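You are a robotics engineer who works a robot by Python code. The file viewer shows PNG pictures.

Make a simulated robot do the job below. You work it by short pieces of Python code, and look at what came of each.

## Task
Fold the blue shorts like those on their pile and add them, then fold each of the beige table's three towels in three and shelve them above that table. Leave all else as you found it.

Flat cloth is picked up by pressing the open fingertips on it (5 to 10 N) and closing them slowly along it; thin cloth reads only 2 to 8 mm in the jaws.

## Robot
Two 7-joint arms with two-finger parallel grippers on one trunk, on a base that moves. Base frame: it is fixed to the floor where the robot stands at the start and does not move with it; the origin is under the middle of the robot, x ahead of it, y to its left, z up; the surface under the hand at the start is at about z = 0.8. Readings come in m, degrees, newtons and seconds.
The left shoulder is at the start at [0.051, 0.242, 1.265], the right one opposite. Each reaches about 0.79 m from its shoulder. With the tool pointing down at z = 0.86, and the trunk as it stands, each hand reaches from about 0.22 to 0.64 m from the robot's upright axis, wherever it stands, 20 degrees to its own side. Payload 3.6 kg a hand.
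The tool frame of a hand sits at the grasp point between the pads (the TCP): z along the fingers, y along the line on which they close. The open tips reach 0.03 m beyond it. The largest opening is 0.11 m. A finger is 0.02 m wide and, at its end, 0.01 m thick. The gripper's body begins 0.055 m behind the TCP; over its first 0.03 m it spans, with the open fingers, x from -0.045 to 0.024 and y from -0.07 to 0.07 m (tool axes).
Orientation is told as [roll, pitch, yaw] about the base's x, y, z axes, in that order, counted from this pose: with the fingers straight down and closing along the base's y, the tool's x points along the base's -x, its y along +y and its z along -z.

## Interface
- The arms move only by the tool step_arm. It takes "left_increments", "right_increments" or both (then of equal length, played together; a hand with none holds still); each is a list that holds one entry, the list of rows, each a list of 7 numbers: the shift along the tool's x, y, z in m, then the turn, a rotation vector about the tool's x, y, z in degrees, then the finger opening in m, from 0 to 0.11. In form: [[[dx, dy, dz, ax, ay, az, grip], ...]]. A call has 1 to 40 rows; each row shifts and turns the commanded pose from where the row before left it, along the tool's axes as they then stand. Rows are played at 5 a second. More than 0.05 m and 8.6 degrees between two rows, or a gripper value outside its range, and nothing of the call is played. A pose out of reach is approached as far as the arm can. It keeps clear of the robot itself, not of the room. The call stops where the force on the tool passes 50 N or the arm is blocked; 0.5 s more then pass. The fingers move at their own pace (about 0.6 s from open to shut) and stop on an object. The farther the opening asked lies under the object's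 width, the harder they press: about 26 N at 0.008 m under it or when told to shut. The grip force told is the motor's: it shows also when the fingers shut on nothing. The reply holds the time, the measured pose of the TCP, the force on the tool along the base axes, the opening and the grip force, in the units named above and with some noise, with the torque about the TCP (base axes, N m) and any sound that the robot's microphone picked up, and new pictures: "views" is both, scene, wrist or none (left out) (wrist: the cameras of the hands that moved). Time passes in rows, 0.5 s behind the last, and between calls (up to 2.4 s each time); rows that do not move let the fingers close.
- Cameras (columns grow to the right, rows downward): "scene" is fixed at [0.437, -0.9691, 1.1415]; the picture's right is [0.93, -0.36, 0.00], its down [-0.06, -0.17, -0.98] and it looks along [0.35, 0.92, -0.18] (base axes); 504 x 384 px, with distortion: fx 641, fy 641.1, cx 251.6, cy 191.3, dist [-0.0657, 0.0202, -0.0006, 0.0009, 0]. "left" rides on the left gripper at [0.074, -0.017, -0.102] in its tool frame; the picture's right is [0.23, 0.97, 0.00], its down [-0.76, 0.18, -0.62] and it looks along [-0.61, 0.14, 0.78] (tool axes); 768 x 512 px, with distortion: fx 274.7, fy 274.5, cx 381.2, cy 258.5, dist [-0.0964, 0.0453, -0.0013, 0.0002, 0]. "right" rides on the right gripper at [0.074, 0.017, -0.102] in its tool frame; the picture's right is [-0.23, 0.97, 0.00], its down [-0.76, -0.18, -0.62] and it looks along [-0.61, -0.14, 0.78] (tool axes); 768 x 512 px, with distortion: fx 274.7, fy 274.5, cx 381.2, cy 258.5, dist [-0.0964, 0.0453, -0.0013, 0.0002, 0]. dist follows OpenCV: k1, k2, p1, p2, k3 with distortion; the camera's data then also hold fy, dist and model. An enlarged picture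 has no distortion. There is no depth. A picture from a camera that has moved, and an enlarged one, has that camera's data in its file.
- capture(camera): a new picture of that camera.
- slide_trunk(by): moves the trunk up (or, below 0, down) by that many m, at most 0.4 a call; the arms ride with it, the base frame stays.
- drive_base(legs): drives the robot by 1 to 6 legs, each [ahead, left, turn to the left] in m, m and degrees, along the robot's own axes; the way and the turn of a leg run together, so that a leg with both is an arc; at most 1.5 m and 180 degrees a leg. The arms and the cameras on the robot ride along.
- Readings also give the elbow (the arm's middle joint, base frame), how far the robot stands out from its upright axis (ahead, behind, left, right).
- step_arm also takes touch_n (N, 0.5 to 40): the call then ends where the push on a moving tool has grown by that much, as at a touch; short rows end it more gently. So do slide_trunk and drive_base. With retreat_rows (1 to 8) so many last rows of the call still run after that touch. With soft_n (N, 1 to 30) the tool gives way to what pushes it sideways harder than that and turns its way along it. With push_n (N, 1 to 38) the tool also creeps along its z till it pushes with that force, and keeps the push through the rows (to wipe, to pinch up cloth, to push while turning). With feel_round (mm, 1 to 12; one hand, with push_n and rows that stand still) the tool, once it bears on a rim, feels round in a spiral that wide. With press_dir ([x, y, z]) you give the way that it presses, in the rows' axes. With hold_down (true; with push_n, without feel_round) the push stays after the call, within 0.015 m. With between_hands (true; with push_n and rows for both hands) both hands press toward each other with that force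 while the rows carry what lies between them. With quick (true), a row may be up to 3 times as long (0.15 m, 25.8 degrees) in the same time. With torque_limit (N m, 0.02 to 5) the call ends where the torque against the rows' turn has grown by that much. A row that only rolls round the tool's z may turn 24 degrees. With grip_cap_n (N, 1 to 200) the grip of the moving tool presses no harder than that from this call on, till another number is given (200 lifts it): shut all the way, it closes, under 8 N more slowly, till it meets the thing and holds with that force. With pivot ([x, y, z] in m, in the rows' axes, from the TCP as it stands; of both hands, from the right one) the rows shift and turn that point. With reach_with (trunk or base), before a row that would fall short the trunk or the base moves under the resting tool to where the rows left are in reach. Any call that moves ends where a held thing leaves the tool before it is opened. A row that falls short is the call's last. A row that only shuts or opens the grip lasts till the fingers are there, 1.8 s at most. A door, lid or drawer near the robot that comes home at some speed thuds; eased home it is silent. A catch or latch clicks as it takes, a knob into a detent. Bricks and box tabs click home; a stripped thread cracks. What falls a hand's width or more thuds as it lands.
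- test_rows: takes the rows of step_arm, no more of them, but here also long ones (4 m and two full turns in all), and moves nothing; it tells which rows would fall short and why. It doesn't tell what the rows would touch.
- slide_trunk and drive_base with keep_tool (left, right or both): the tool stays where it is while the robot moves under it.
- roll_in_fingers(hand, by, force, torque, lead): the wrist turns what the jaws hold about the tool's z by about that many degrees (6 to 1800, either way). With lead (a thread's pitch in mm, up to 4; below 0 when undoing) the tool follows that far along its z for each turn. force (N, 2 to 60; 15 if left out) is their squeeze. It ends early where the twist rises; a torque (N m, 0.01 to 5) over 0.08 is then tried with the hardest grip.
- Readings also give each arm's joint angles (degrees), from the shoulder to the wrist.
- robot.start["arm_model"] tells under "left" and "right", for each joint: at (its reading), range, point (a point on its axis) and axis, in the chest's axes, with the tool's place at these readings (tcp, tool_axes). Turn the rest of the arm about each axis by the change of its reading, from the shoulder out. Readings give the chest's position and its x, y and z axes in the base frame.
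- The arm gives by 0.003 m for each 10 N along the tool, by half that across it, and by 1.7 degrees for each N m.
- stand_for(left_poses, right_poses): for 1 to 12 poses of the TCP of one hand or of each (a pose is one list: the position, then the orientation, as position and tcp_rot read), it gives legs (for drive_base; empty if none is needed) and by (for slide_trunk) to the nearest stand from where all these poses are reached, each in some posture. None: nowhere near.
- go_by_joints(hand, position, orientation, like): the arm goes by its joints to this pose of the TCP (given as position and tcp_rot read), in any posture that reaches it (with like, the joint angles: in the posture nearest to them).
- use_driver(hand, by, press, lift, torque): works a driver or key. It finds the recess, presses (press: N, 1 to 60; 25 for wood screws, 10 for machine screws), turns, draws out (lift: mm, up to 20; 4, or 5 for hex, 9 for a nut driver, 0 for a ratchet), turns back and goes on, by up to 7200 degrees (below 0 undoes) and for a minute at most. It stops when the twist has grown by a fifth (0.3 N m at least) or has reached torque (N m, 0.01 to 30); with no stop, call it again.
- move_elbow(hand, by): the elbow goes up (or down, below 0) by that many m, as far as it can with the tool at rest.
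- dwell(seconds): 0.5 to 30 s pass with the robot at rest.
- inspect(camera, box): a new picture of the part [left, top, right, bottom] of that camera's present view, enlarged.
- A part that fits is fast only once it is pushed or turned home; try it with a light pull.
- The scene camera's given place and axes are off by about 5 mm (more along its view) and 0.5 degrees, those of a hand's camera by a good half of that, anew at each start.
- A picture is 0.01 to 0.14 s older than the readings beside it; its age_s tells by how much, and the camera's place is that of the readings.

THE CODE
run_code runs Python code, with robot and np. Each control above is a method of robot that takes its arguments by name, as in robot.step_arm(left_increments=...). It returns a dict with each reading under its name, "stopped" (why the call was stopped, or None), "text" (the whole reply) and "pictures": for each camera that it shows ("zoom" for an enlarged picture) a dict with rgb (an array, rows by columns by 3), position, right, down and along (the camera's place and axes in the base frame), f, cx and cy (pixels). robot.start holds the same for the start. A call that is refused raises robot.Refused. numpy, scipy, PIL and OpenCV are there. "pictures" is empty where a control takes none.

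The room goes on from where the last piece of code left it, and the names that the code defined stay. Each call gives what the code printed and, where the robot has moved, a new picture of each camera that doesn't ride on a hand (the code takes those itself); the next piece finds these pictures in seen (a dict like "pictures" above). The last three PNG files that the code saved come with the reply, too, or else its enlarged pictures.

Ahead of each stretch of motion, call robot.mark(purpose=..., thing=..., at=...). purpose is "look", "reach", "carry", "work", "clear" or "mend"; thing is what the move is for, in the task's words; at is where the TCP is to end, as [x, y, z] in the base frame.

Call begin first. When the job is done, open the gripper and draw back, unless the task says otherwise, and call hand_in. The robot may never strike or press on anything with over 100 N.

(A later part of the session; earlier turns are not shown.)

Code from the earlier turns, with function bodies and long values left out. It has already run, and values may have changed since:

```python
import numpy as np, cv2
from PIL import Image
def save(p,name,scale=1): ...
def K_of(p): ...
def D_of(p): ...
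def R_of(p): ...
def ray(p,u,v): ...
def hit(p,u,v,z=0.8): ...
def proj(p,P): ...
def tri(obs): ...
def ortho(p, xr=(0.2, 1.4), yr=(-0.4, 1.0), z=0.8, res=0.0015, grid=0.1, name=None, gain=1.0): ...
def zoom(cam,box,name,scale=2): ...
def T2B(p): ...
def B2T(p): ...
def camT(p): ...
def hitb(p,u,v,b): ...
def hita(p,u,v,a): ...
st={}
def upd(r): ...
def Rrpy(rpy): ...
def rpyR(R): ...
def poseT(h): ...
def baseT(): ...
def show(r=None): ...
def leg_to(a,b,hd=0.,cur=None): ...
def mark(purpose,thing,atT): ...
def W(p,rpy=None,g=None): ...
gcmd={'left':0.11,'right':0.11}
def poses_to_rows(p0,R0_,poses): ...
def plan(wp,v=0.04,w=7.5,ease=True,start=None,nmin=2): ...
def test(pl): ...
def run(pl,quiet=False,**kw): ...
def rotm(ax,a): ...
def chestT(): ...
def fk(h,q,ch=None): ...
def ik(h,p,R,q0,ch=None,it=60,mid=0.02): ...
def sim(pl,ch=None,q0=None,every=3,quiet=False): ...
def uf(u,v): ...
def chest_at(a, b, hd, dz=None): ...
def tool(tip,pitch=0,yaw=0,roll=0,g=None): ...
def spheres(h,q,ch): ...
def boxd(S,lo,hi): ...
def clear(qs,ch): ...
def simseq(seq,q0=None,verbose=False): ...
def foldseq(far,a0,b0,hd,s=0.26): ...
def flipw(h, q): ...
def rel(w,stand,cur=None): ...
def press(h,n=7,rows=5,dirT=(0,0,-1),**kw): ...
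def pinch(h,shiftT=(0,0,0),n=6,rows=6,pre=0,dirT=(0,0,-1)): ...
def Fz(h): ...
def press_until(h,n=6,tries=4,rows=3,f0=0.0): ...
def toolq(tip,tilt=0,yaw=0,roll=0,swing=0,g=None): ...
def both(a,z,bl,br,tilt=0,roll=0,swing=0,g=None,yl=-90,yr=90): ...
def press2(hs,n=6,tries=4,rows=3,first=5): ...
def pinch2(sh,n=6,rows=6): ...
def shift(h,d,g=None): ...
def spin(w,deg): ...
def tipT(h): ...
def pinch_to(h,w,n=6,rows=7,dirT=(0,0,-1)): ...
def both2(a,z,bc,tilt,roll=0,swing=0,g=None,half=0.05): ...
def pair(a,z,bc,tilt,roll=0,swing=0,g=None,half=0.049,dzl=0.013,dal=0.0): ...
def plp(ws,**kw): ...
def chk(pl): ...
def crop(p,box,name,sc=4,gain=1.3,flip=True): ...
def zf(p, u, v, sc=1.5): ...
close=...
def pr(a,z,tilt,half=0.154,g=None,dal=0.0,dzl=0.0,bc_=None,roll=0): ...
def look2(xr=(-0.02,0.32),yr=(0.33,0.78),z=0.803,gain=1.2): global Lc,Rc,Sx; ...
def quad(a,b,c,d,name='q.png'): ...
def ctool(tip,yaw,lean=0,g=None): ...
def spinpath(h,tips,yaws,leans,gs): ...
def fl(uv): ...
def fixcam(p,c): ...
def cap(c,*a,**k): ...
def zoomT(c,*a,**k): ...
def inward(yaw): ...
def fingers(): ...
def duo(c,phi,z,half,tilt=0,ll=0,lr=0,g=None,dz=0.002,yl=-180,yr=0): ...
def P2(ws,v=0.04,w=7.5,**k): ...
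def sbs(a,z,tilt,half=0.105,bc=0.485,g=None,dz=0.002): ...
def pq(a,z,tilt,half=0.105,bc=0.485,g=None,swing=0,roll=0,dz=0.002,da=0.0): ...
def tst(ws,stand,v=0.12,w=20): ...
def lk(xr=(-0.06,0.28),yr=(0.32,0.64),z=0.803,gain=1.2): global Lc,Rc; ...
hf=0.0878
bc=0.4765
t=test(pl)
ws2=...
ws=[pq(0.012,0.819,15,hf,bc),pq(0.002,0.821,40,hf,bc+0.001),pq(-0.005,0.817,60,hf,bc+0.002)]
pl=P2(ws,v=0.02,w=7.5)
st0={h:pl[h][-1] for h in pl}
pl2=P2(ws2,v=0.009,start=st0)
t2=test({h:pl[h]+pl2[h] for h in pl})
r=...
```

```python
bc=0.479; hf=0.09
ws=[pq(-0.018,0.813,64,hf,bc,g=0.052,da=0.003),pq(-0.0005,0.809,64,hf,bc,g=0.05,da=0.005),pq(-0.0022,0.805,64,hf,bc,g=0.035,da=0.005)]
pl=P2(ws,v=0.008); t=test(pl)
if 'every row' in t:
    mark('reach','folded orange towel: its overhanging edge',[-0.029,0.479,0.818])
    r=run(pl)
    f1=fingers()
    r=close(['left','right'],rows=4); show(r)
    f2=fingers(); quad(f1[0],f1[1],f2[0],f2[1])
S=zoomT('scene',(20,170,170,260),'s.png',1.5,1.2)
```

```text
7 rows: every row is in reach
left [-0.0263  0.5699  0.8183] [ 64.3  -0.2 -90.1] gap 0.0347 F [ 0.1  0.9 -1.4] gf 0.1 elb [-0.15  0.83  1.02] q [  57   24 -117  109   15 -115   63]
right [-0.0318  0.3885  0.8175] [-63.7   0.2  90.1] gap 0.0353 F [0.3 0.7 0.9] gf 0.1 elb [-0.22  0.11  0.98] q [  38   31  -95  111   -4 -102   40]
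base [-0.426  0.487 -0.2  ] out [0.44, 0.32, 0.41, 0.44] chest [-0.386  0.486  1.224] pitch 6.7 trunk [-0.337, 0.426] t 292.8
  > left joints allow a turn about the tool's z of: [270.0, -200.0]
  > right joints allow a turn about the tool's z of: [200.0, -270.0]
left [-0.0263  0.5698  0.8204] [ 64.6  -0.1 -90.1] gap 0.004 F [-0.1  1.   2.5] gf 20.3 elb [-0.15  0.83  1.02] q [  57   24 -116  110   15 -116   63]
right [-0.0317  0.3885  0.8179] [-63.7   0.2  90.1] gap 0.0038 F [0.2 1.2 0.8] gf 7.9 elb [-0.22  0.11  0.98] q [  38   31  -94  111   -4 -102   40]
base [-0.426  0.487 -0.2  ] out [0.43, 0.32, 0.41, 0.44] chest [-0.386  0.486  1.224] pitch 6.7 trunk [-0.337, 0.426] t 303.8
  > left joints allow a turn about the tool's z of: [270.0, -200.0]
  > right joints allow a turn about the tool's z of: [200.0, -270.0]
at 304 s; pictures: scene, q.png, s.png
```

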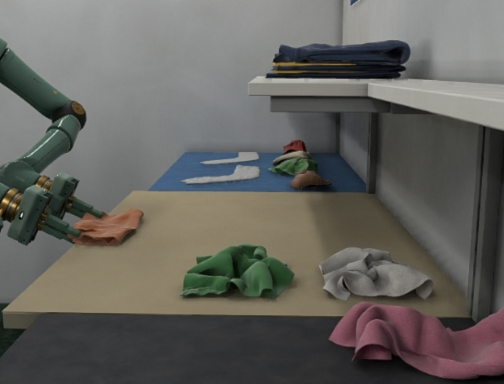

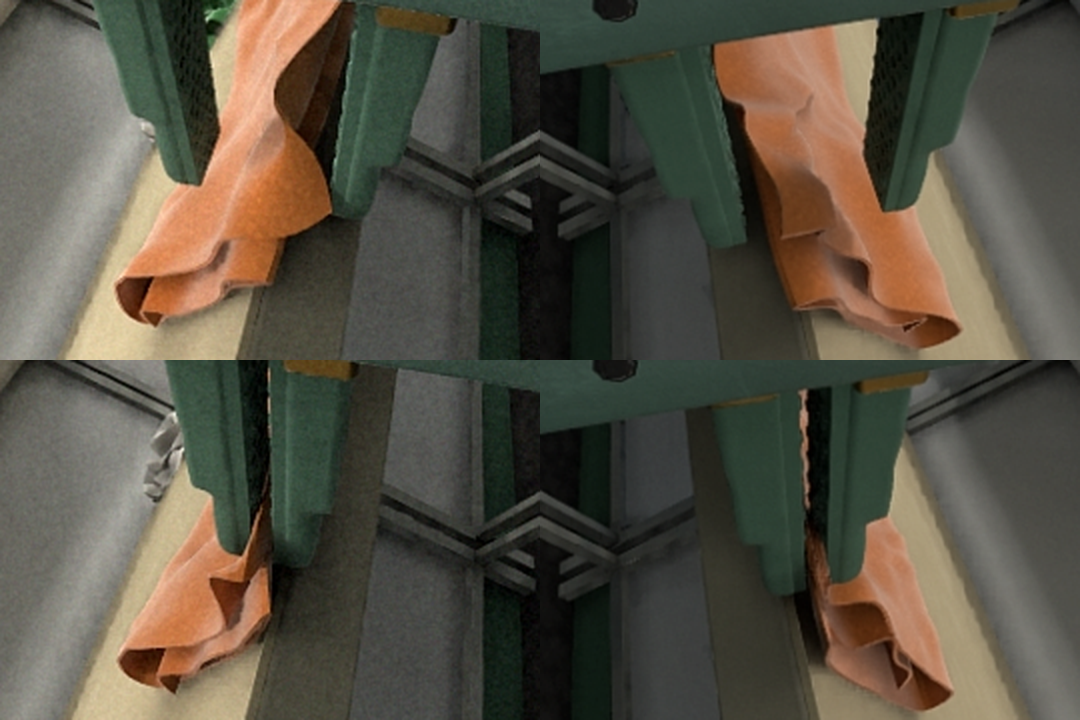

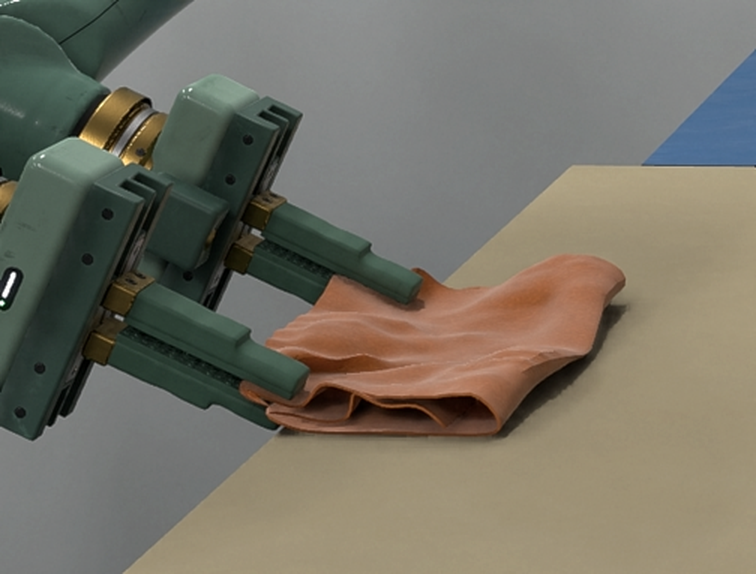

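```python
bc=0.479; hf=0.091
ws=[pq(-0.003,0.825,64,hf,bc,da=0.005,dz=0.003),pq(0.025,0.875,64,hf,bc,da=0.004,dz=0.003),pq(0.08,0.93,64,hf,bc,da=0.003),pq(0.14,0.985,64,hf,bc,da=0.002)]
pl=P2(ws,v=0.025); t=test(pl)
if 'every row' in t:
    mark('carry','folded orange towel: to the shelf',[0.36,0.815,1.16])
    r=run(pl)
S=zoomT('scene',(40,60,240,250),'s.png',1.3,1.2)
Lc=cap('left','l.png',gain=1.3,flip=True);Rc=cap('right','r.png',gain=1.3,flip=True)
```

```text
12 rows: every row is in reach
left [0.1141 0.5697 0.9963] [ 63.6   0.2 -90.3] gap 0.0034 F [-0.1  0.6 -2. ] gf 19.2 elb [-0.09  0.85  1.15] q [  83   28 -102  114   38 -101   41]
right [0.1116 0.3875 0.9969] [-64.1  -0.3  90. ] gap 0.0038 F [0.2 0.9 0.4] gf 7.4 elb [-0.14  0.11  1.06] q [  59   31  -76  116   27 -101   20]
base [-0.426  0.487 -0.2  ] out [0.57, 0.32, 0.43, 0.44] chest [-0.386  0.486  1.224] pitch 6.7 trunk [-0.337, 0.426] t 306.9
  > left joints allow a turn about the tool's z of: [250.0, -210.0]
  > right joints allow a turn about the tool's z of: [180.0, -250.0]
at 307 s; pictures: scene, s.png, l.png, r.png
```

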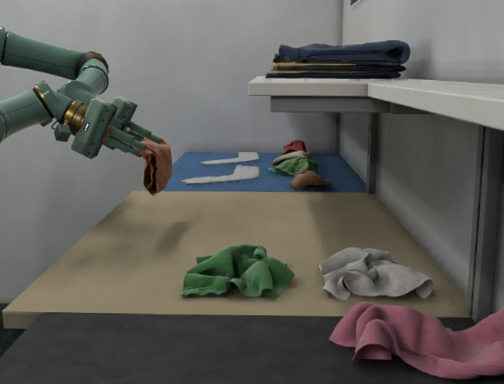

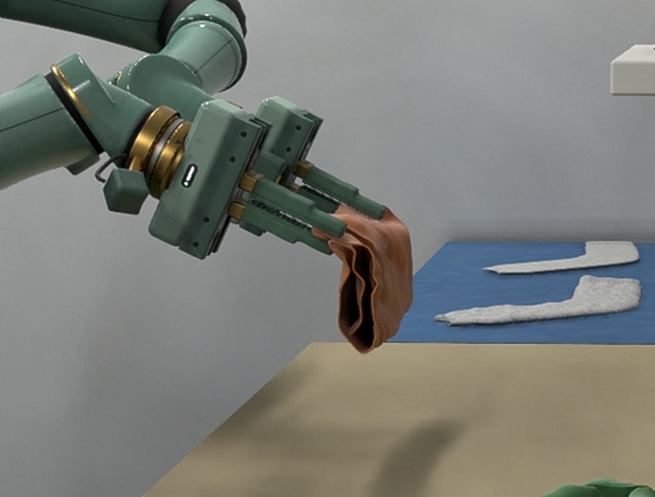

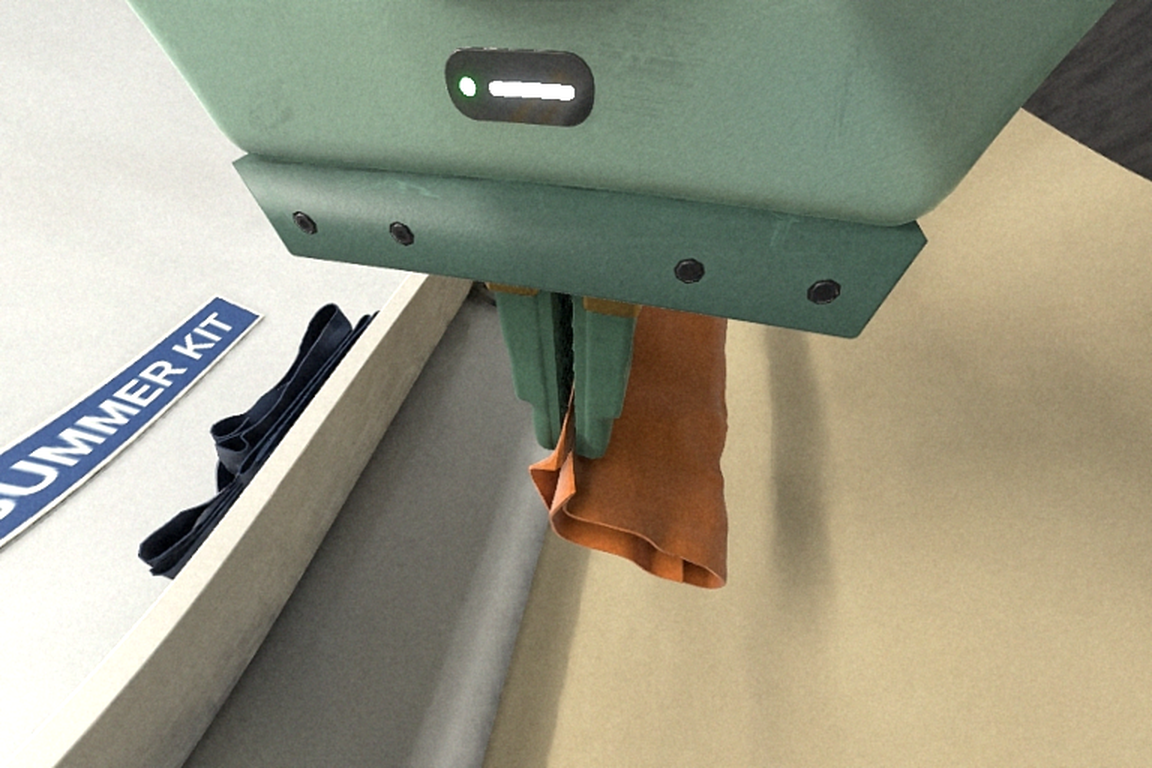

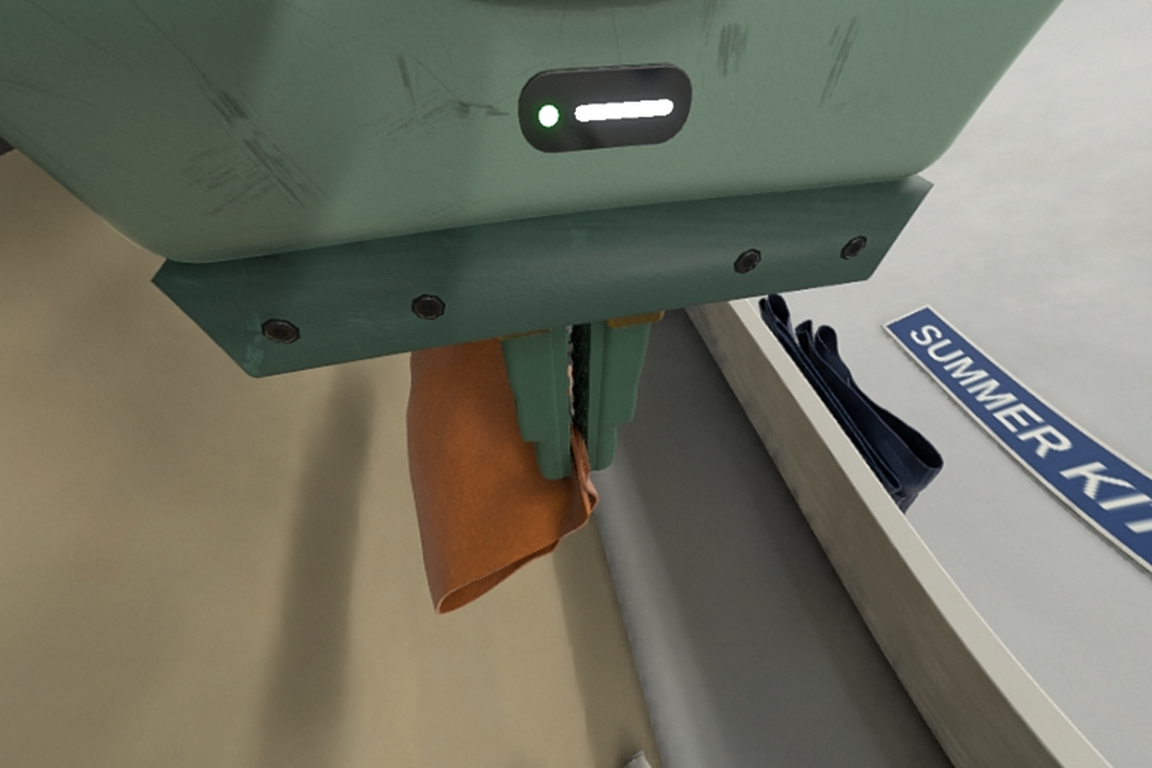

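```python
for stand in ((-0.23,0.24,0),(-0.21,0.24,0),(-0.19,0.25,0)):
  for af in (0.515,0.53):
    ws=[pq(0.35,1.25,64,0.091,0.20),pq(af+0.105,1.228,66,0.091,0.20),pq(af+0.09,1.205,62,0.091,0.20),pq(af+0.045,1.165,52,0.091,0.20),pq(af+0.008,1.138,42,0.091,0.20)]
    print(stand,af,tst(ws,stand)[:330])
```

```text
(-0.23, 0.24, 0) 0.515 left hand would fall short: row 2, 3, 4 (row 2: the arm is stretched; short by 0.027 m and 0.0 degrees; another posture of the arm reaches the last pose; with reach_with the robot looks for a place from which the rows are in reach)
right hand would fall short: row 2 (row 2: the arm is stretched; short by 0.004 m and 0.0 degrees;
(-0.23, 0.24, 0) 0.53 left hand would fall short: row 2, 3, 4 (row 2: the arm is stretched; short by 0.042 m and 0.0 degrees; another posture of the arm reaches the last pose; with reach_with the robot looks for a place from which the rows are in reach)
right hand would fall short: row 2, 3 (row 2: the arm is stretched; short by 0.019 m and 0.0 degre
(-0.21, 0.24, 0) 0.515 left hand would fall short: row 2 (row 2: the arm is stretched; short by 0.006 m and 0.0 degrees; another posture of the arm reaches the last pose; with reach_with the robot looks for a place from which the rows are in reach)
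(-0.21, 0.24, 0) 0.53 left hand would fall short: row 2, 3 (row 2: the arm is stretched; short by 0.021 m and 0.0 degrees; another posture of the arm reaches the last pose; with reach_with the robot looks for a place from which the rows are in reach)
(-0.19, 0.25, 0) 0.515 every row is in reach
(-0.19, 0.25, 0) 0.53 left hand would fall short: row 2 (row 2: the arm is stretched; short by 0.005 m and 0.0 degrees; another posture of the arm reaches the last pose; with reach_with the robot looks for a place from which the rows are in reach)
at 307 s; pictures: scene
```

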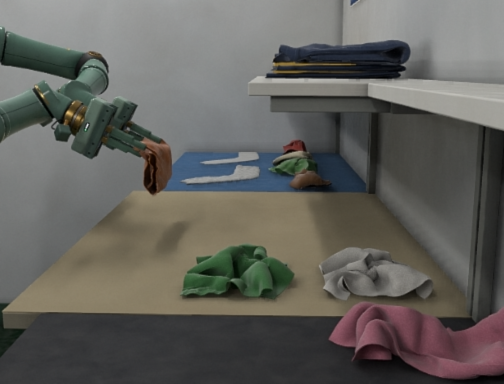

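```python
stand=(-0.203,0.213,0); bs=0.175
lay=[pq(0.50,1.245,72,0.091,bs),pq(0.612,1.232,76,0.091,bs),pq(0.608,1.212,72,0.091,bs),pq(0.585,1.190,63,0.091,bs),pq(0.555,1.162,54,0.091,bs),pq(0.526,1.140,47,0.091,bs)]
print(tst([pq(0.35,1.25,66,0.091,0.20)]+lay,stand)[:400])
ws=[pq(0.15,1.12,66,0.091,0.475,da=0.002),pq(0.14,1.25,68,0.091,0.47,da=0.002)]
pl=P2(ws,v=0.04); t=test(pl); chk(pl)
if 'every row' in t:
    mark('carry','folded orange towel: to the shelf, right of the pile',[0.505,bs,1.16])
    r=run(pl,quiet=True)
    r=upd(robot.drive_base(legs=[leg_to(*stand)])); show(r)
Lc=cap('left','l.png',gain=1.1,flip=True);Rc=cap('right','r.png',gain=1.1,flip=True)
a_=ortho(Lc,xr=(0.3,0.75),yr=(-0.1,0.5),z=1.126,res=0.001,grid=0.05,gain=1.0);b_=ortho(Rc,xr=(0.3,0.75),yr=(-0.1,0.5),z=1.126,res=0.001,grid=0.05,gain=1.0)
Image.fromarray(np.hstack([a_,b_])).save('o.png')
```

```text
every row is in reach
9 rows: every row is in reach
{'err': 0.0, 'ang': 0.0, 'arms': 0.09, 'shelf': 0.228, 'table': 0.177, 'elbow': 115.147, 'lim': 22.141}
left [0.3297 0.2825 1.2613] [ 68.   -0.1 -89.9] gap 0.0034 F [ 0.1  0.7 -1.7] gf 19.2 elb [0.13 0.57 1.29] q [ 109   28  -82  117   76 -116   32]
right [0.327  0.101  1.2597] [-68.1   0.2  90. ] gap 0.0038 F [0.1 0.8 0.5] gf 7.2 elb [ 0.14 -0.14  1.17] q [  83   24  -52  121   71 -134   19]
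base [-0.212  0.208 -0.2  ] out [0.57, 0.32, 0.42, 0.42] chest [-0.17   0.208  1.225] pitch 6.7 trunk [-0.338, 0.425] t 313.3
at 314 s; pictures: scene, l.png, r.png, o.png
```

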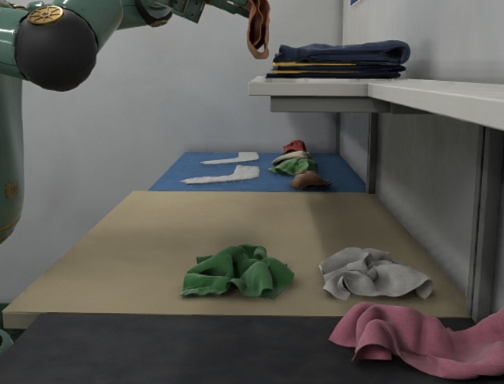

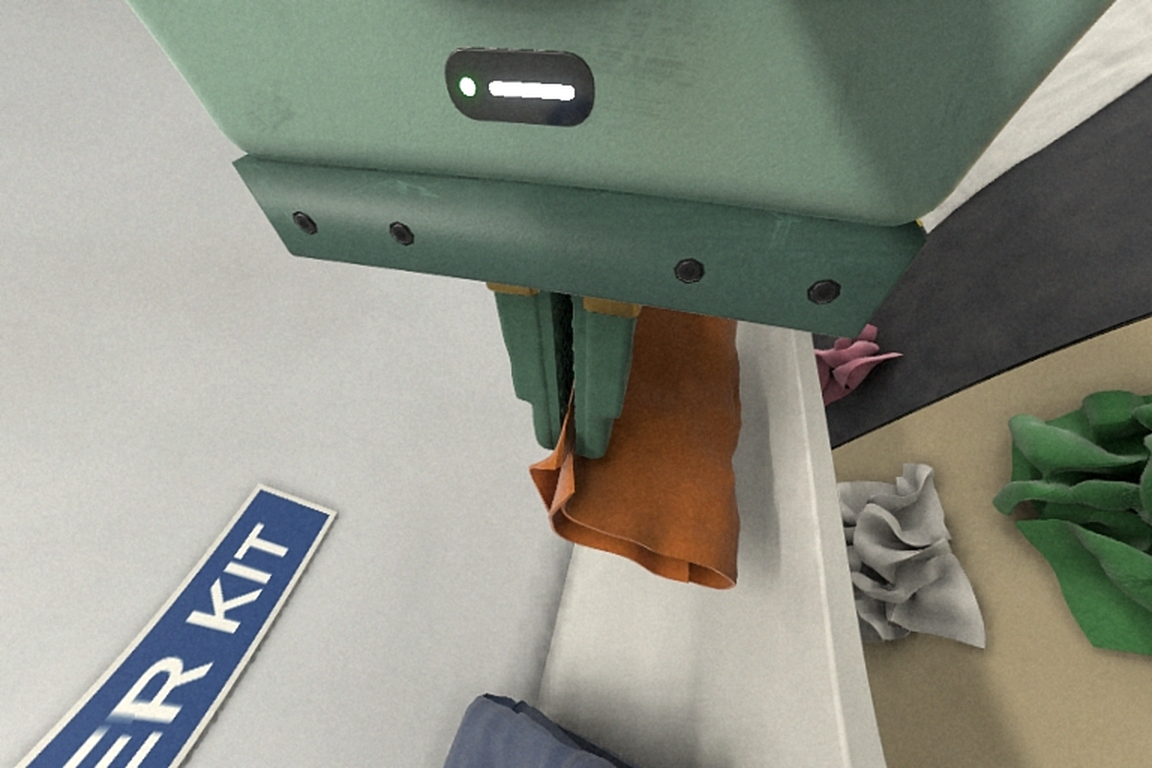

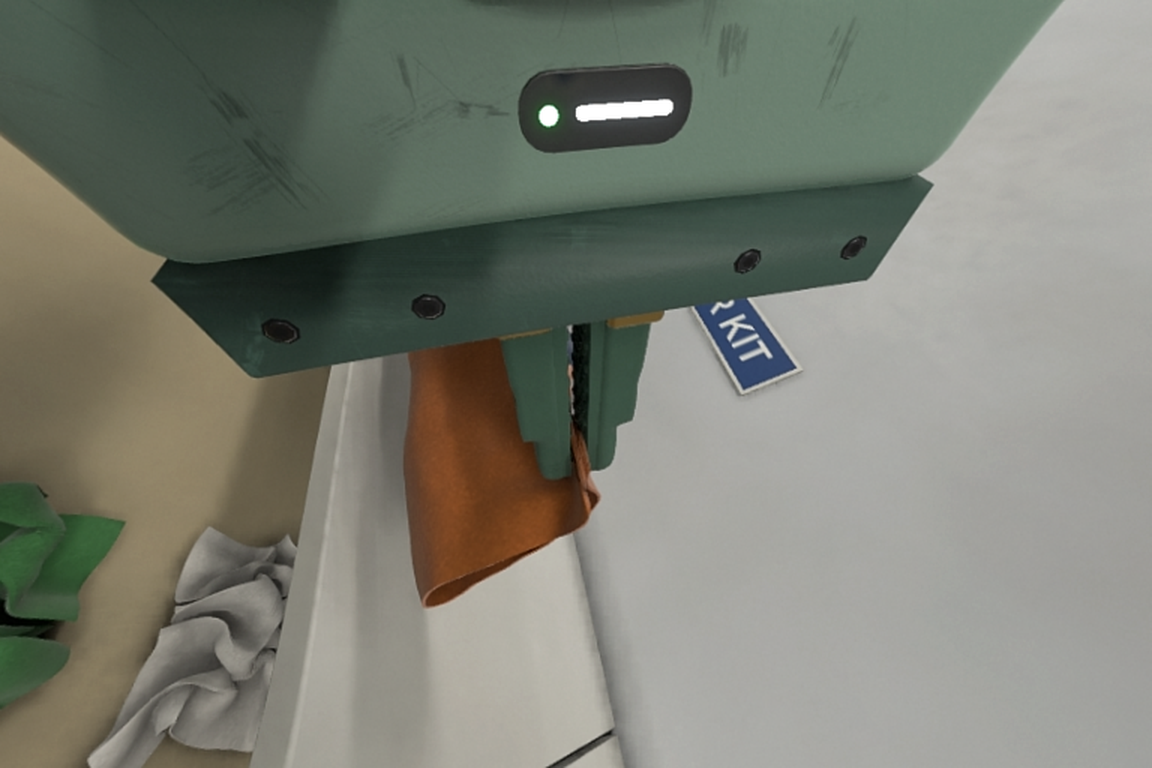

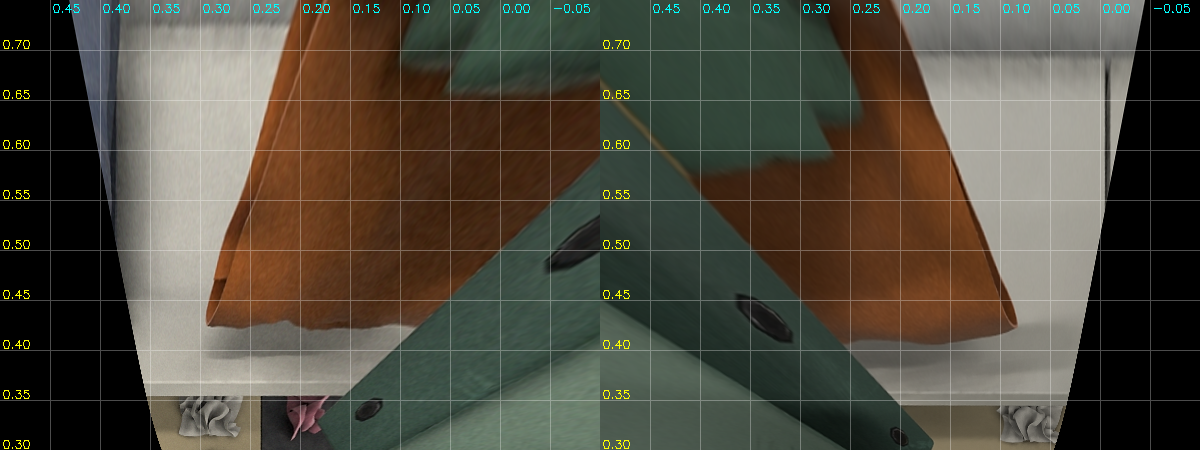

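```python
Gl,Gr=Lc,Rc
bs=0.175
lay=[pq(0.50,1.245,72,0.091,bs,da=0.002),pq(0.606,1.232,77,0.091,bs,da=0.002),pq(0.603,1.212,74,0.091,bs,da=0.002),pq(0.582,1.190,65,0.091,bs,da=0.002),pq(0.553,1.163,55,0.091,bs,da=0.002),pq(0.524,1.141,47,0.091,bs,da=0.002)]
pl=P2(lay,v=0.028); t=test(pl); w_=chk(pl)
```

```text
16 rows: every row is in reach
{'err': 0.0, 'ang': 0.0, 'arms': 0.089, 'shelf': 0.024, 'table': 0.323, 'elbow': 46.038, 'lim': 25.26}
at 314 s; pictures: scene
```

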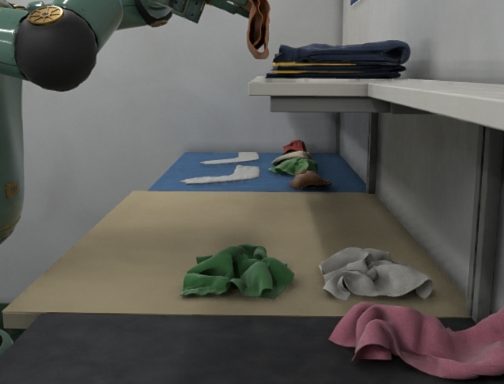

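```python
pa=P2(lay[:2],v=0.04); pb=P2(lay[2:],v=0.016,start={h:pa[h][-1] for h in pa})
pl={h:pa[h]+pb[h] for h in pa}
mark('carry','folded orange towel: lay it on the shelf',[0.502,bs,1.161])
r=run(pl)
S=zoomT('scene',(240,0,440,120),'s.png',1.5,1.1)
lk(xr=(0.42,0.70),yr=(0.0,0.36),z=1.132,gain=1.05)
```

```text
left [0.5031 0.2674 1.1638] [ 47.3   0.2 -90.1] gap 0.0038 F [0.9 0.4 2.1] gf 20.4 elb [0.16 0.47 1.25] q [100   9 -82  60  75 -83 -12]
right [0.5011 0.0846 1.1607] [-47.1   0.2  90.2] gap 0.0038 F [0.1 0.8 0.7] gf 7.6 elb [ 0.15 -0.09  1.19] q [ 87  15 -58  68  64 -94 -20]
base [-0.212  0.207 -0.2  ] out [0.74, 0.32, 0.33, 0.38] chest [-0.17   0.208  1.225] pitch 6.6 trunk [-0.338, 0.425] t 318.1
  > left joints allow a turn about the tool's z of: [160.0, -190.0]
  > right joints allow a turn about the tool's z of: [230.0, -160.0]
at 318 s; pictures: scene, s.png, o.png, h.png
```

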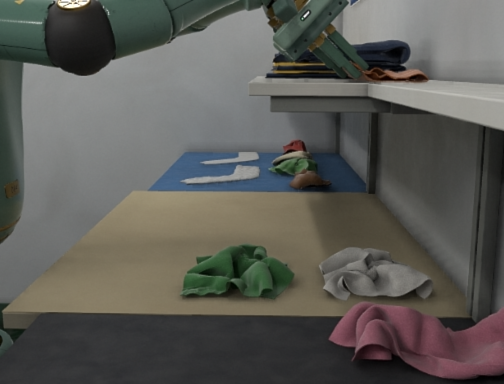

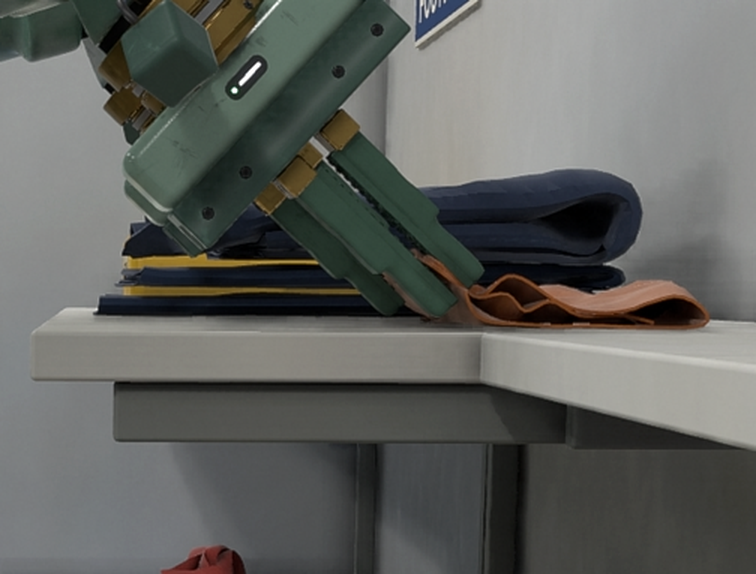

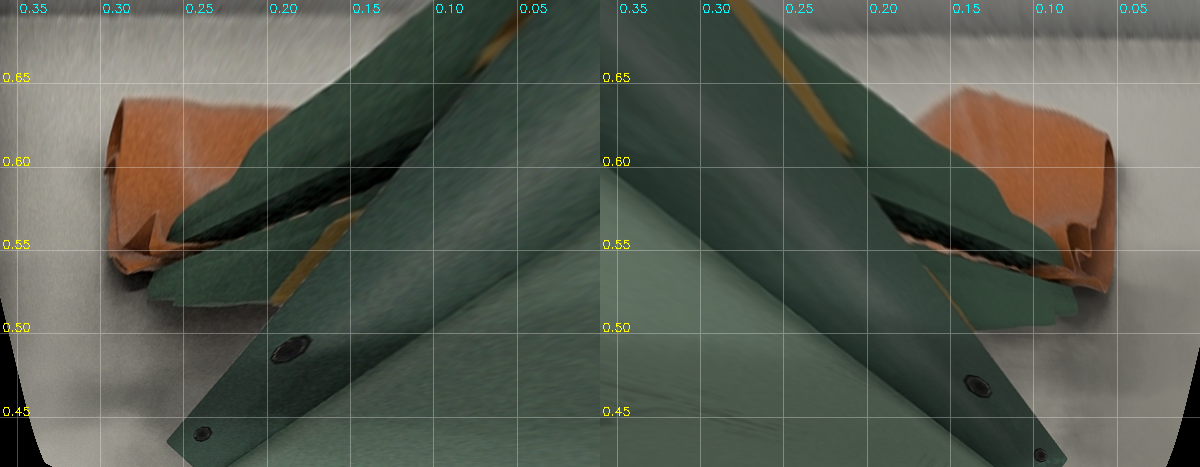

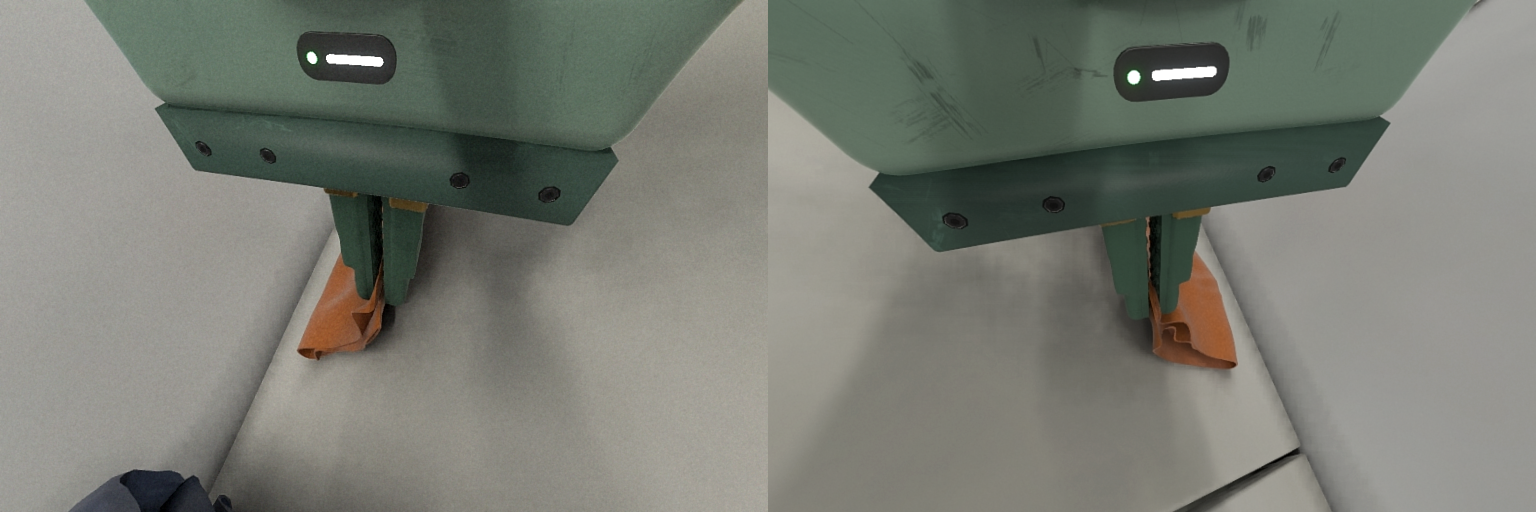

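```python
ws=[pq(0.521,1.148,46,0.091,bs,g=0.016,da=0.002,dz=0.004),pq(0.500,1.149,46,0.091,bs,g=0.02,da=0.002,dz=0.004),pq(0.475,1.158,46,0.091,bs,g=0.024,da=0.002,dz=0.004)]
pa=P2(ws,v=0.009)
wb=[pq(0.40,1.185,46,0.093,bs,g=0.035),pq(0.30,1.20,42,0.097,bs,g=0.042)]
pb=P2(wb,v=0.04,start={h:pa[h][-1] for h in pa})
pl={h:pa[h]+pb[h] for h in pa}; t=test(pl); chk(pl)
if 'every row' in t:
    mark('clear','folded orange towel on the shelf',[0.28,bs,1.222])
    r=run(pl)
S=zoomT('scene',(240,0,440,120),'s.png',1.5,1.1)
lk(xr=(0.42,0.70),yr=(0.0,0.36),z=1.136,gain=1.05)
```

```text
16 rows: every row is in reach
{'err': 0.0, 'ang': 0.0, 'arms': 0.09, 'shelf': 0.028, 'table': 0.335, 'elbow': 59.088, 'lim': 24.356}
left [0.2799 0.2712 1.2232] [ 41.8   0.  -89.7] gap 0.0412 F [ 0.1  0.7 -0.7] gf 0.0 elb [0.12 0.56 1.33] q [ 118   25  -86  113  109 -114   35]
right [0.2798 0.078  1.2215] [-41.9  -0.3  90. ] gap 0.0427 F [0.1 0.3 0.6] gf 0.1 elb [ 0.12 -0.19  1.25] q [  99   34  -64  120  112 -134   34]
base [-0.212  0.208 -0.2  ] out [0.54, 0.32, 0.41, 0.46] chest [-0.17   0.208  1.225] pitch 6.6 trunk [-0.338, 0.425] t 322.3
  > left joints allow a turn about the tool's z of: [220.0, -140.0]
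  > right joints allow a turn about the tool's z of: [140.0, -220.0]
at 322 s; pictures: scene, s.png, o.png, h.png
```

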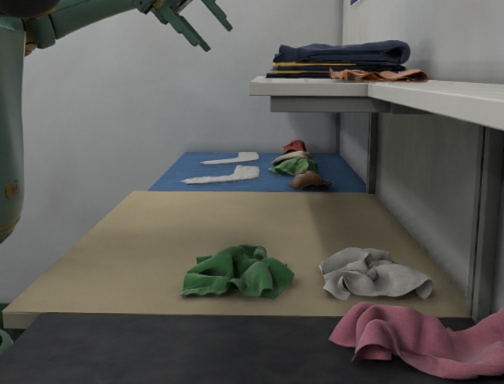

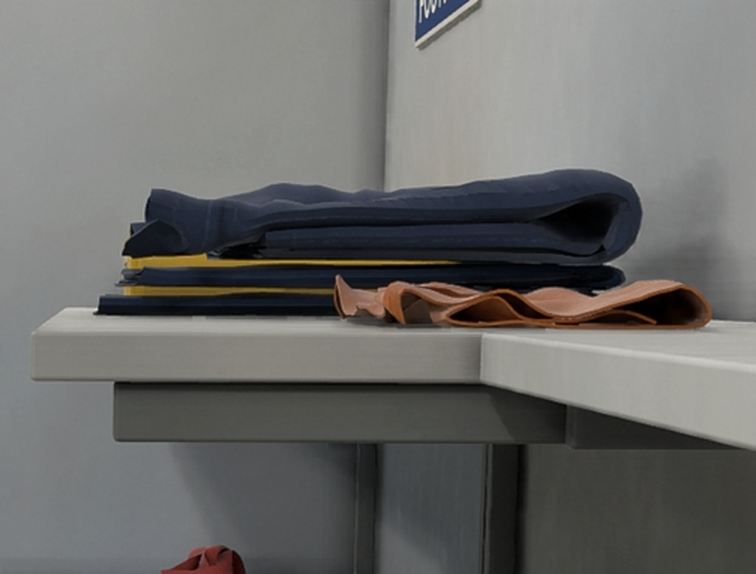

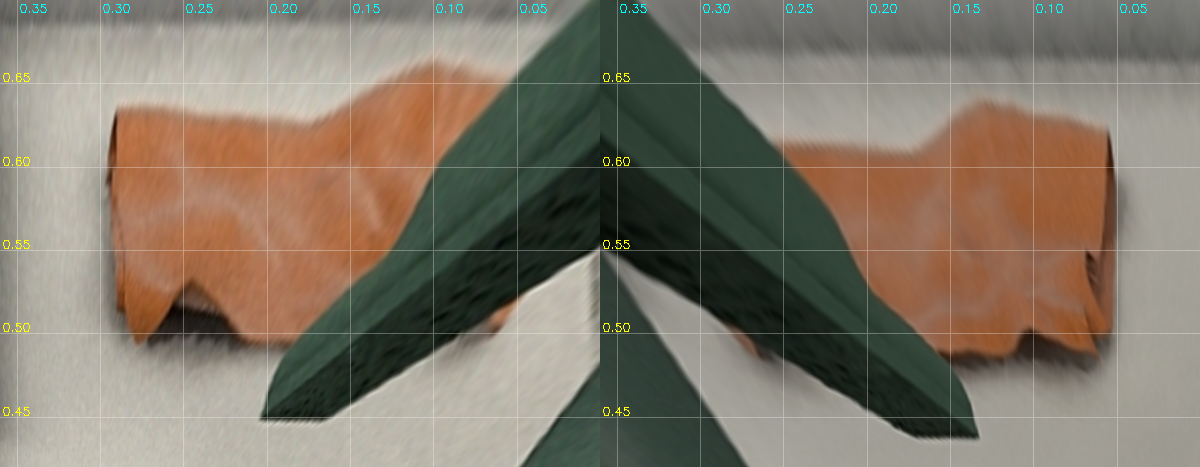

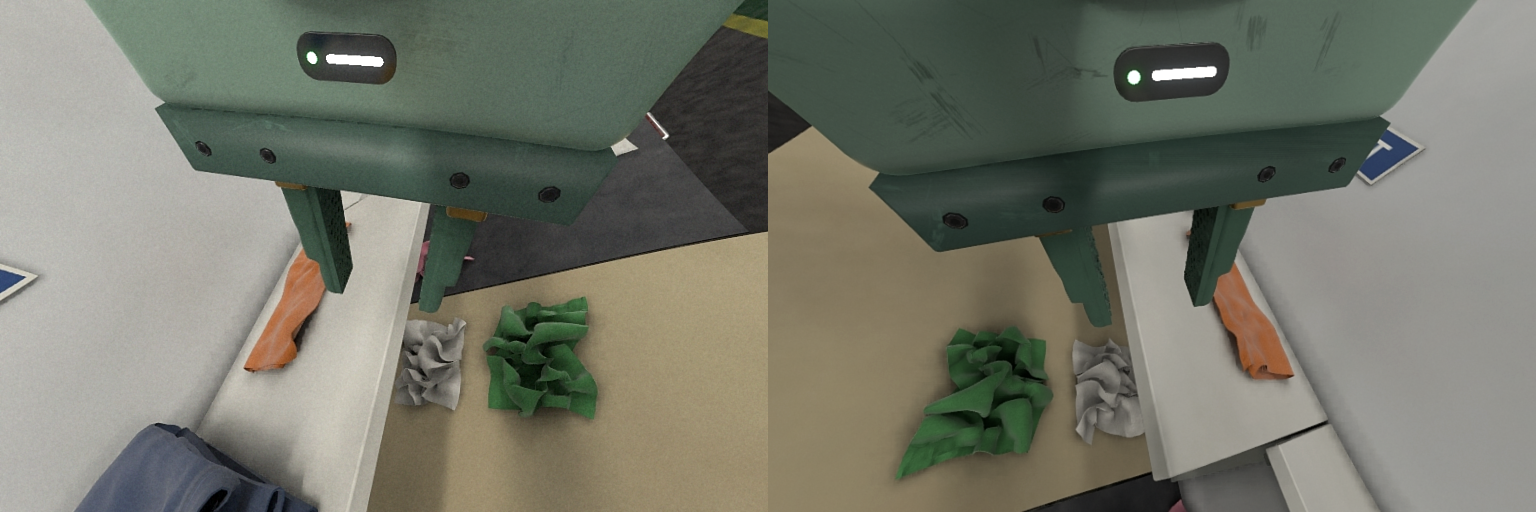

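```python
Hl,Hr=Lc,Rc
# raw-pixel boxes (pictures were shown flipped)
Zl=zoomT('left',(768-620,512-440,768-380,512-280),'l.png',1.4,1.3,True)
Zr=zoomT('right',(768-400,512-495,768-115,512-305),'r.png',1.4,1.3,True)
a_=ortho(Zl,xr=(0.2,0.68),yr=(0.0,0.32),z=0.803,res=0.0007,grid=0.05,gain=1.3);b_=ortho(Zr,xr=(0.2,0.68),yr=(0.0,0.32),z=0.803,res=0.0007,grid=0.05,gain=1.3)
Image.fromarray(np.hstack([a_,b_])).save('o.png')
```

```text
at 322 s; pictures: l.png, r.png, o.png
```

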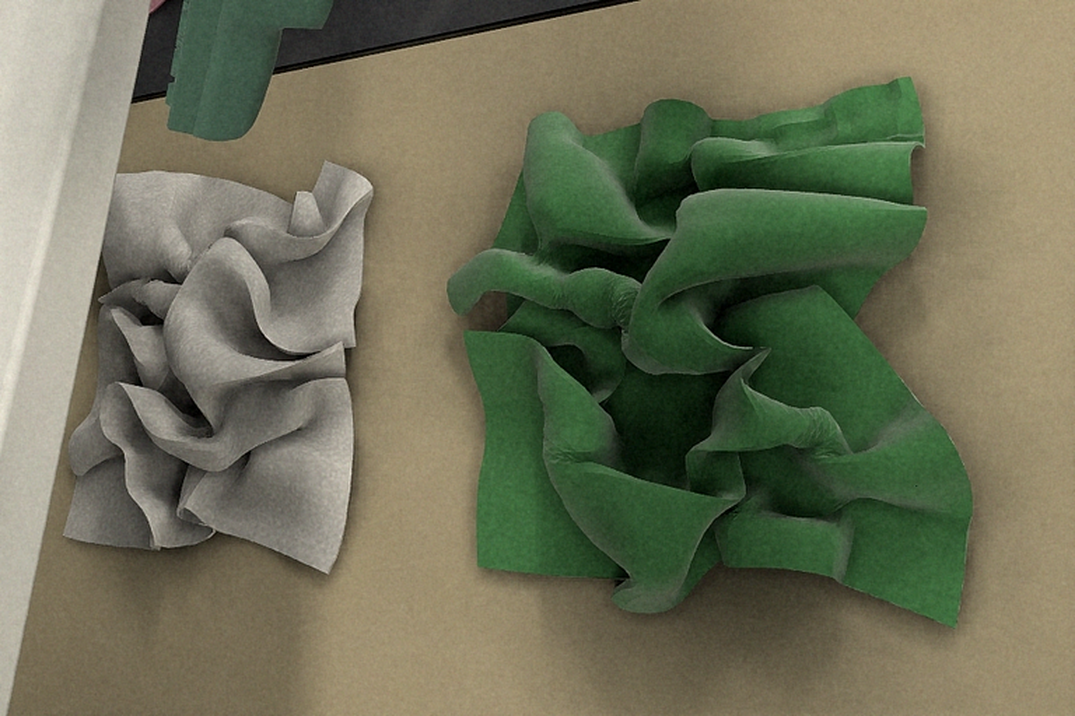

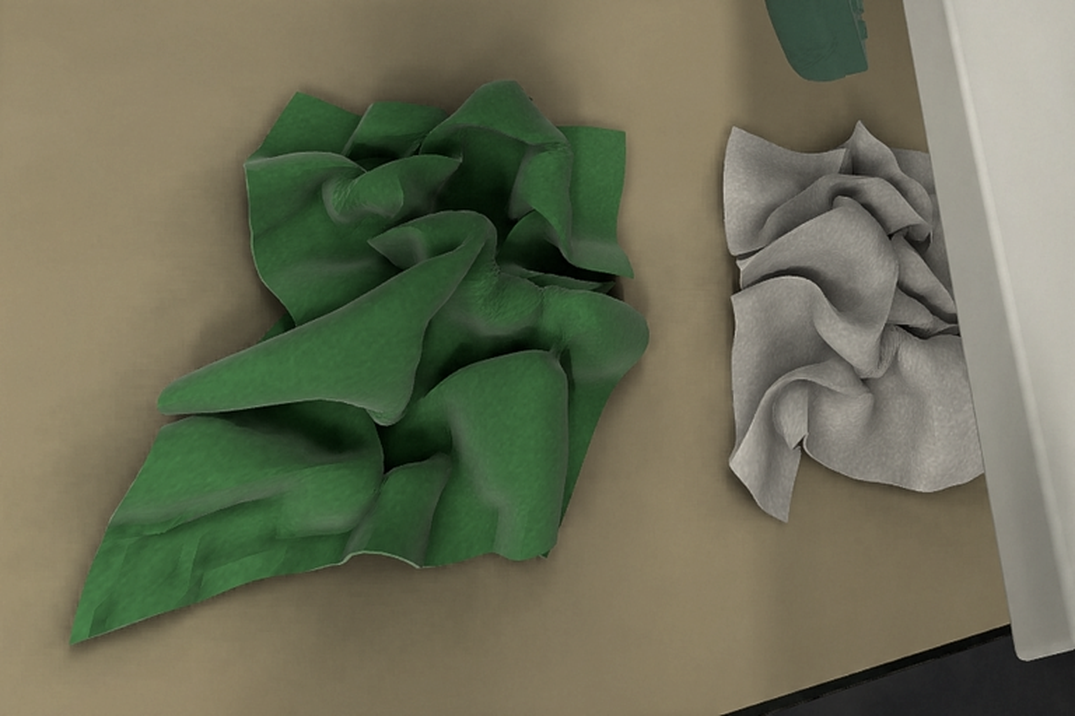

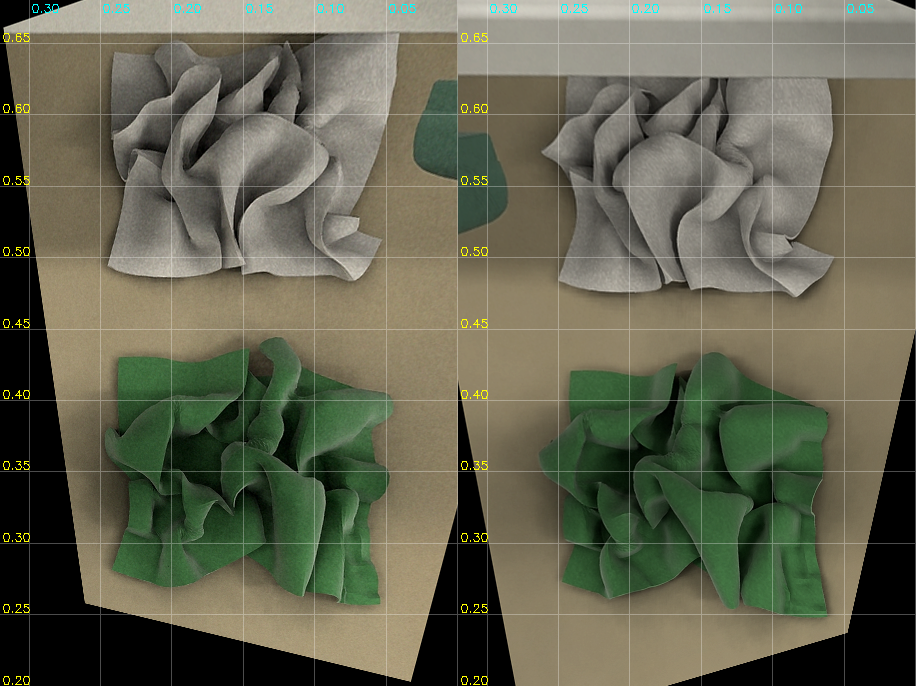

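```python
def seqtest(ws,stand=None,dz=None,verbose=False,n=6):
    """own IK check of a list of {hand:W} at a stand / trunk height"""
    b=baseT() if stand is None else stand
    ch=chest_at(b[0],b[1],b[2],dz)
    pl=P2(ws,v=0.05,w=8)
    w,q=simseq([(ch,{h:pl[h][i] for h in pl}) for i in range(len(pl['left']))],verbose=verbose); return w,{h:np.round(q[h]).astype(int) for h in q}
A=[{'left':toolq([0.27,0.265,1.05],20,-60,g=0.042),'right':toolq([0.27,0.06,1.10],32,120,g=0.042)},
   {'left':ctool([0.285,0.235,0.87],-18,3,0.042),'right':ctool([0.27,0.03,0.95],160,-25,0.042)},
   {'left':ctool([0.290,0.222,0.803],-18,3,0.042),'right':ctool([0.27,0.03,0.95],160,-25,0.042)},
   {'left':ctool([0.21,0.235,0.815],-8,8,0.0),'right':ctool([0.375,0.19,0.875],178,-30,0.042)},
   {'left':ctool([0.21,0.235,0.815],-8,8,0.0),'right':ctool([0.408,0.225,0.803],180,-22,0.042)}]
for stand,dz in ((None,None),(None,-0.08),((-0.25,0.15,0),-0.11),((-0.212,0.208,10),None)):
    print(stand,dz,seqtest(A,stand,dz))
pl=P2(A,v=0.05,w=8); t=test(pl)
```

```text
None None ({'err': 0.0, 'ang': 0.001, 'arms': 0.01, 'shelf': 0.013, 'table': 0.069, 'elbow': 39.823, 'lim': 15.658}, {'left': array([ 72,  18, -97,  99,  85, -94, 106]), 'right': array([  71,   -7,  -86,   40,   69,  -72, -104])})
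None -0.08 ({'err': 0.0, 'ang': 0.0, 'arms': 0.01, 'shelf': 0.013, 'table': 0.069, 'elbow': 53.719, 'lim': 17.264}, {'left': array([ 82,  19, -99, 106,  91, -95, 112]), 'right': array([ 77,  -2, -87,  54,  73, -81, -95])})
(-0.25, 0.15, 0) -0.11 ({'err': 0.003, 'ang': 0.351, 'arms': 0.01, 'shelf': 0.013, 'table': 0.069, 'elbow': 21.969, 'lim': 2.0}, {'left': array([ 87,  29, -97, 109,  95, -94, 104]), 'right': array([  84,  -21,  -90,   22,   82,  -74, -109])})
(-0.212, 0.208, 10) None ({'err': 0.0, 'ang': 0.0, 'arms': 0.01, 'shelf': 0.013, 'table': 0.069, 'elbow': 52.886, 'lim': 8.336}, {'left': array([ 71,   5, -96,  88,  86, -94,  97]), 'right': array([ 70,  12, -86,  63,  69, -79, -89])})
26 rows: every row is in reach
at 322 s; pictures: scene
```

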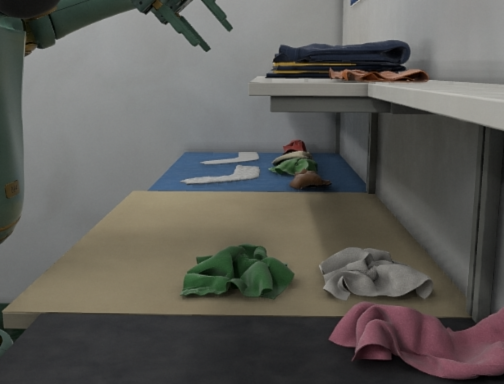

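```python
def clr(pl,q0=None,ch=None):
    ch=chestT() if ch is None else ch
    q={h:np.array(st[h+'_joint angles']) for h in('left','right')} if q0 is None else dict(q0)
    for i in range(len(next(iter(pl.values())))):
        s=''
        for h in pl:
            p,R,g=pl[h][i]; q[h],e,ea,pts=ik(h,p,R,q[h],ch,it=40); s+=' %s %s'%(h[0],np.round(p+0.03*R[:,2],3))+(' e%.3f'%e if e>0.001 else '')
        c=clear(q,ch); print(i,s,{k:round(float(v),3) for k,v in c.items()})
    return q
q_=clr(pl)
```

```text
0  l [0.297 0.271 1.19 ] r [0.297 0.077 1.193] {'arms': 0.102, 'shelf': 0.115, 'table': 0.386}
1  l [0.291 0.271 1.17 ] r [0.291 0.075 1.181] {'arms': 0.103, 'shelf': 0.104, 'table': 0.387}
2  l [0.285 0.271 1.146] r [0.285 0.072 1.166] {'arms': 0.105, 'shelf': 0.093, 'table': 0.381}
3  l [0.28  0.27  1.123] r [0.28  0.069 1.151] {'arms': 0.107, 'shelf': 0.086, 'table': 0.363}
4  l [0.276 0.269 1.1  ] r [0.275 0.067 1.135] {'arms': 0.11, 'shelf': 0.081, 'table': 0.345}
5  l [0.273 0.267 1.076] r [0.272 0.064 1.119] {'arms': 0.114, 'shelf': 0.078, 'table': 0.328}
6  l [0.27  0.265 1.053] r [0.27  0.06  1.102] {'arms': 0.117, 'shelf': 0.063, 'table': 0.31}
7  l [0.27  0.264 1.031] r [0.27  0.057 1.084] {'arms': 0.114, 'shelf': 0.054, 'table': 0.291}
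8  l [0.27  0.261 1.01 ] r [0.269 0.052 1.061] {'arms': 0.11, 'shelf': 0.05, 'table': 0.273}
9  l [0.272 0.258 0.989] r [0.27  0.048 1.036] {'arms': 0.1, 'shelf': 0.048, 'table': 0.255}
10  l [0.274 0.255 0.968] r [0.27  0.043 1.011] {'arms': 0.09, 'shelf': 0.049, 'table': 0.237}
11  l [0.277 0.251 0.947] r [0.27  0.039 0.988] {'arms': 0.081, 'shelf': 0.057, 'table': 0.218}
12  l [0.28  0.246 0.924] r [0.27  0.035 0.969] {'arms': 0.074, 'shelf': 0.056, 'table': 0.197}
13  l [0.283 0.241 0.9  ] r [0.27  0.032 0.956] {'arms': 0.07, 'shelf': 0.044, 'table': 0.175}
14  l [0.285 0.236 0.873] r [0.27 0.03 0.95] {'arms': 0.073, 'shelf': 0.035, 'table': 0.15}
15  l [0.288 0.228 0.832] r [0.27 0.03 0.95] {'arms': 0.074, 'shelf': 0.047, 'table': 0.109}
16  l [0.29  0.222 0.803] r [0.27 0.03 0.95] {'arms': 0.07, 'shelf': 0.05, 'table': 0.08}
17  l [0.284 0.223 0.804] r [0.276 0.04  0.947] {'arms': 0.06, 'shelf': 0.045, 'table': 0.081}
18  l [0.268 0.226 0.806] r [0.293 0.067 0.938] {'arms': 0.034, 'shelf': 0.03, 'table': 0.083}
19  l [0.247 0.229 0.809] r [0.315 0.103 0.924] {'arms': 0.019, 'shelf': 0.013, 'table': 0.086}
20  l [0.227 0.232 0.812] r [0.339 0.141 0.907] {'arms': 0.021, 'shelf': 0.013, 'table': 0.089}
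21  l [0.213 0.234 0.814] r [0.362 0.174 0.888] {'arms': 0.01, 'shelf': 0.031, 'table': 0.091}
22  l [0.21  0.235 0.815] r [0.38  0.196 0.868] {'arms': 0.014, 'shelf': 0.046, 'table': 0.091}
23  l [0.21  0.235 0.815] r [0.394 0.211 0.84 ] {'arms': 0.022, 'shelf': 0.041, 'table': 0.091}
24  l [0.21  0.235 0.815] r [0.404 0.221 0.815] {'arms': 0.024, 'shelf': 0.05, 'table': 0.08}
25  l [0.21  0.235 0.815] r [0.408 0.225 0.803] {'arms': 0.02, 'shelf': 0.057, 'table': 0.069}
at 322 s; pictures: none, as the robot has not moved
```

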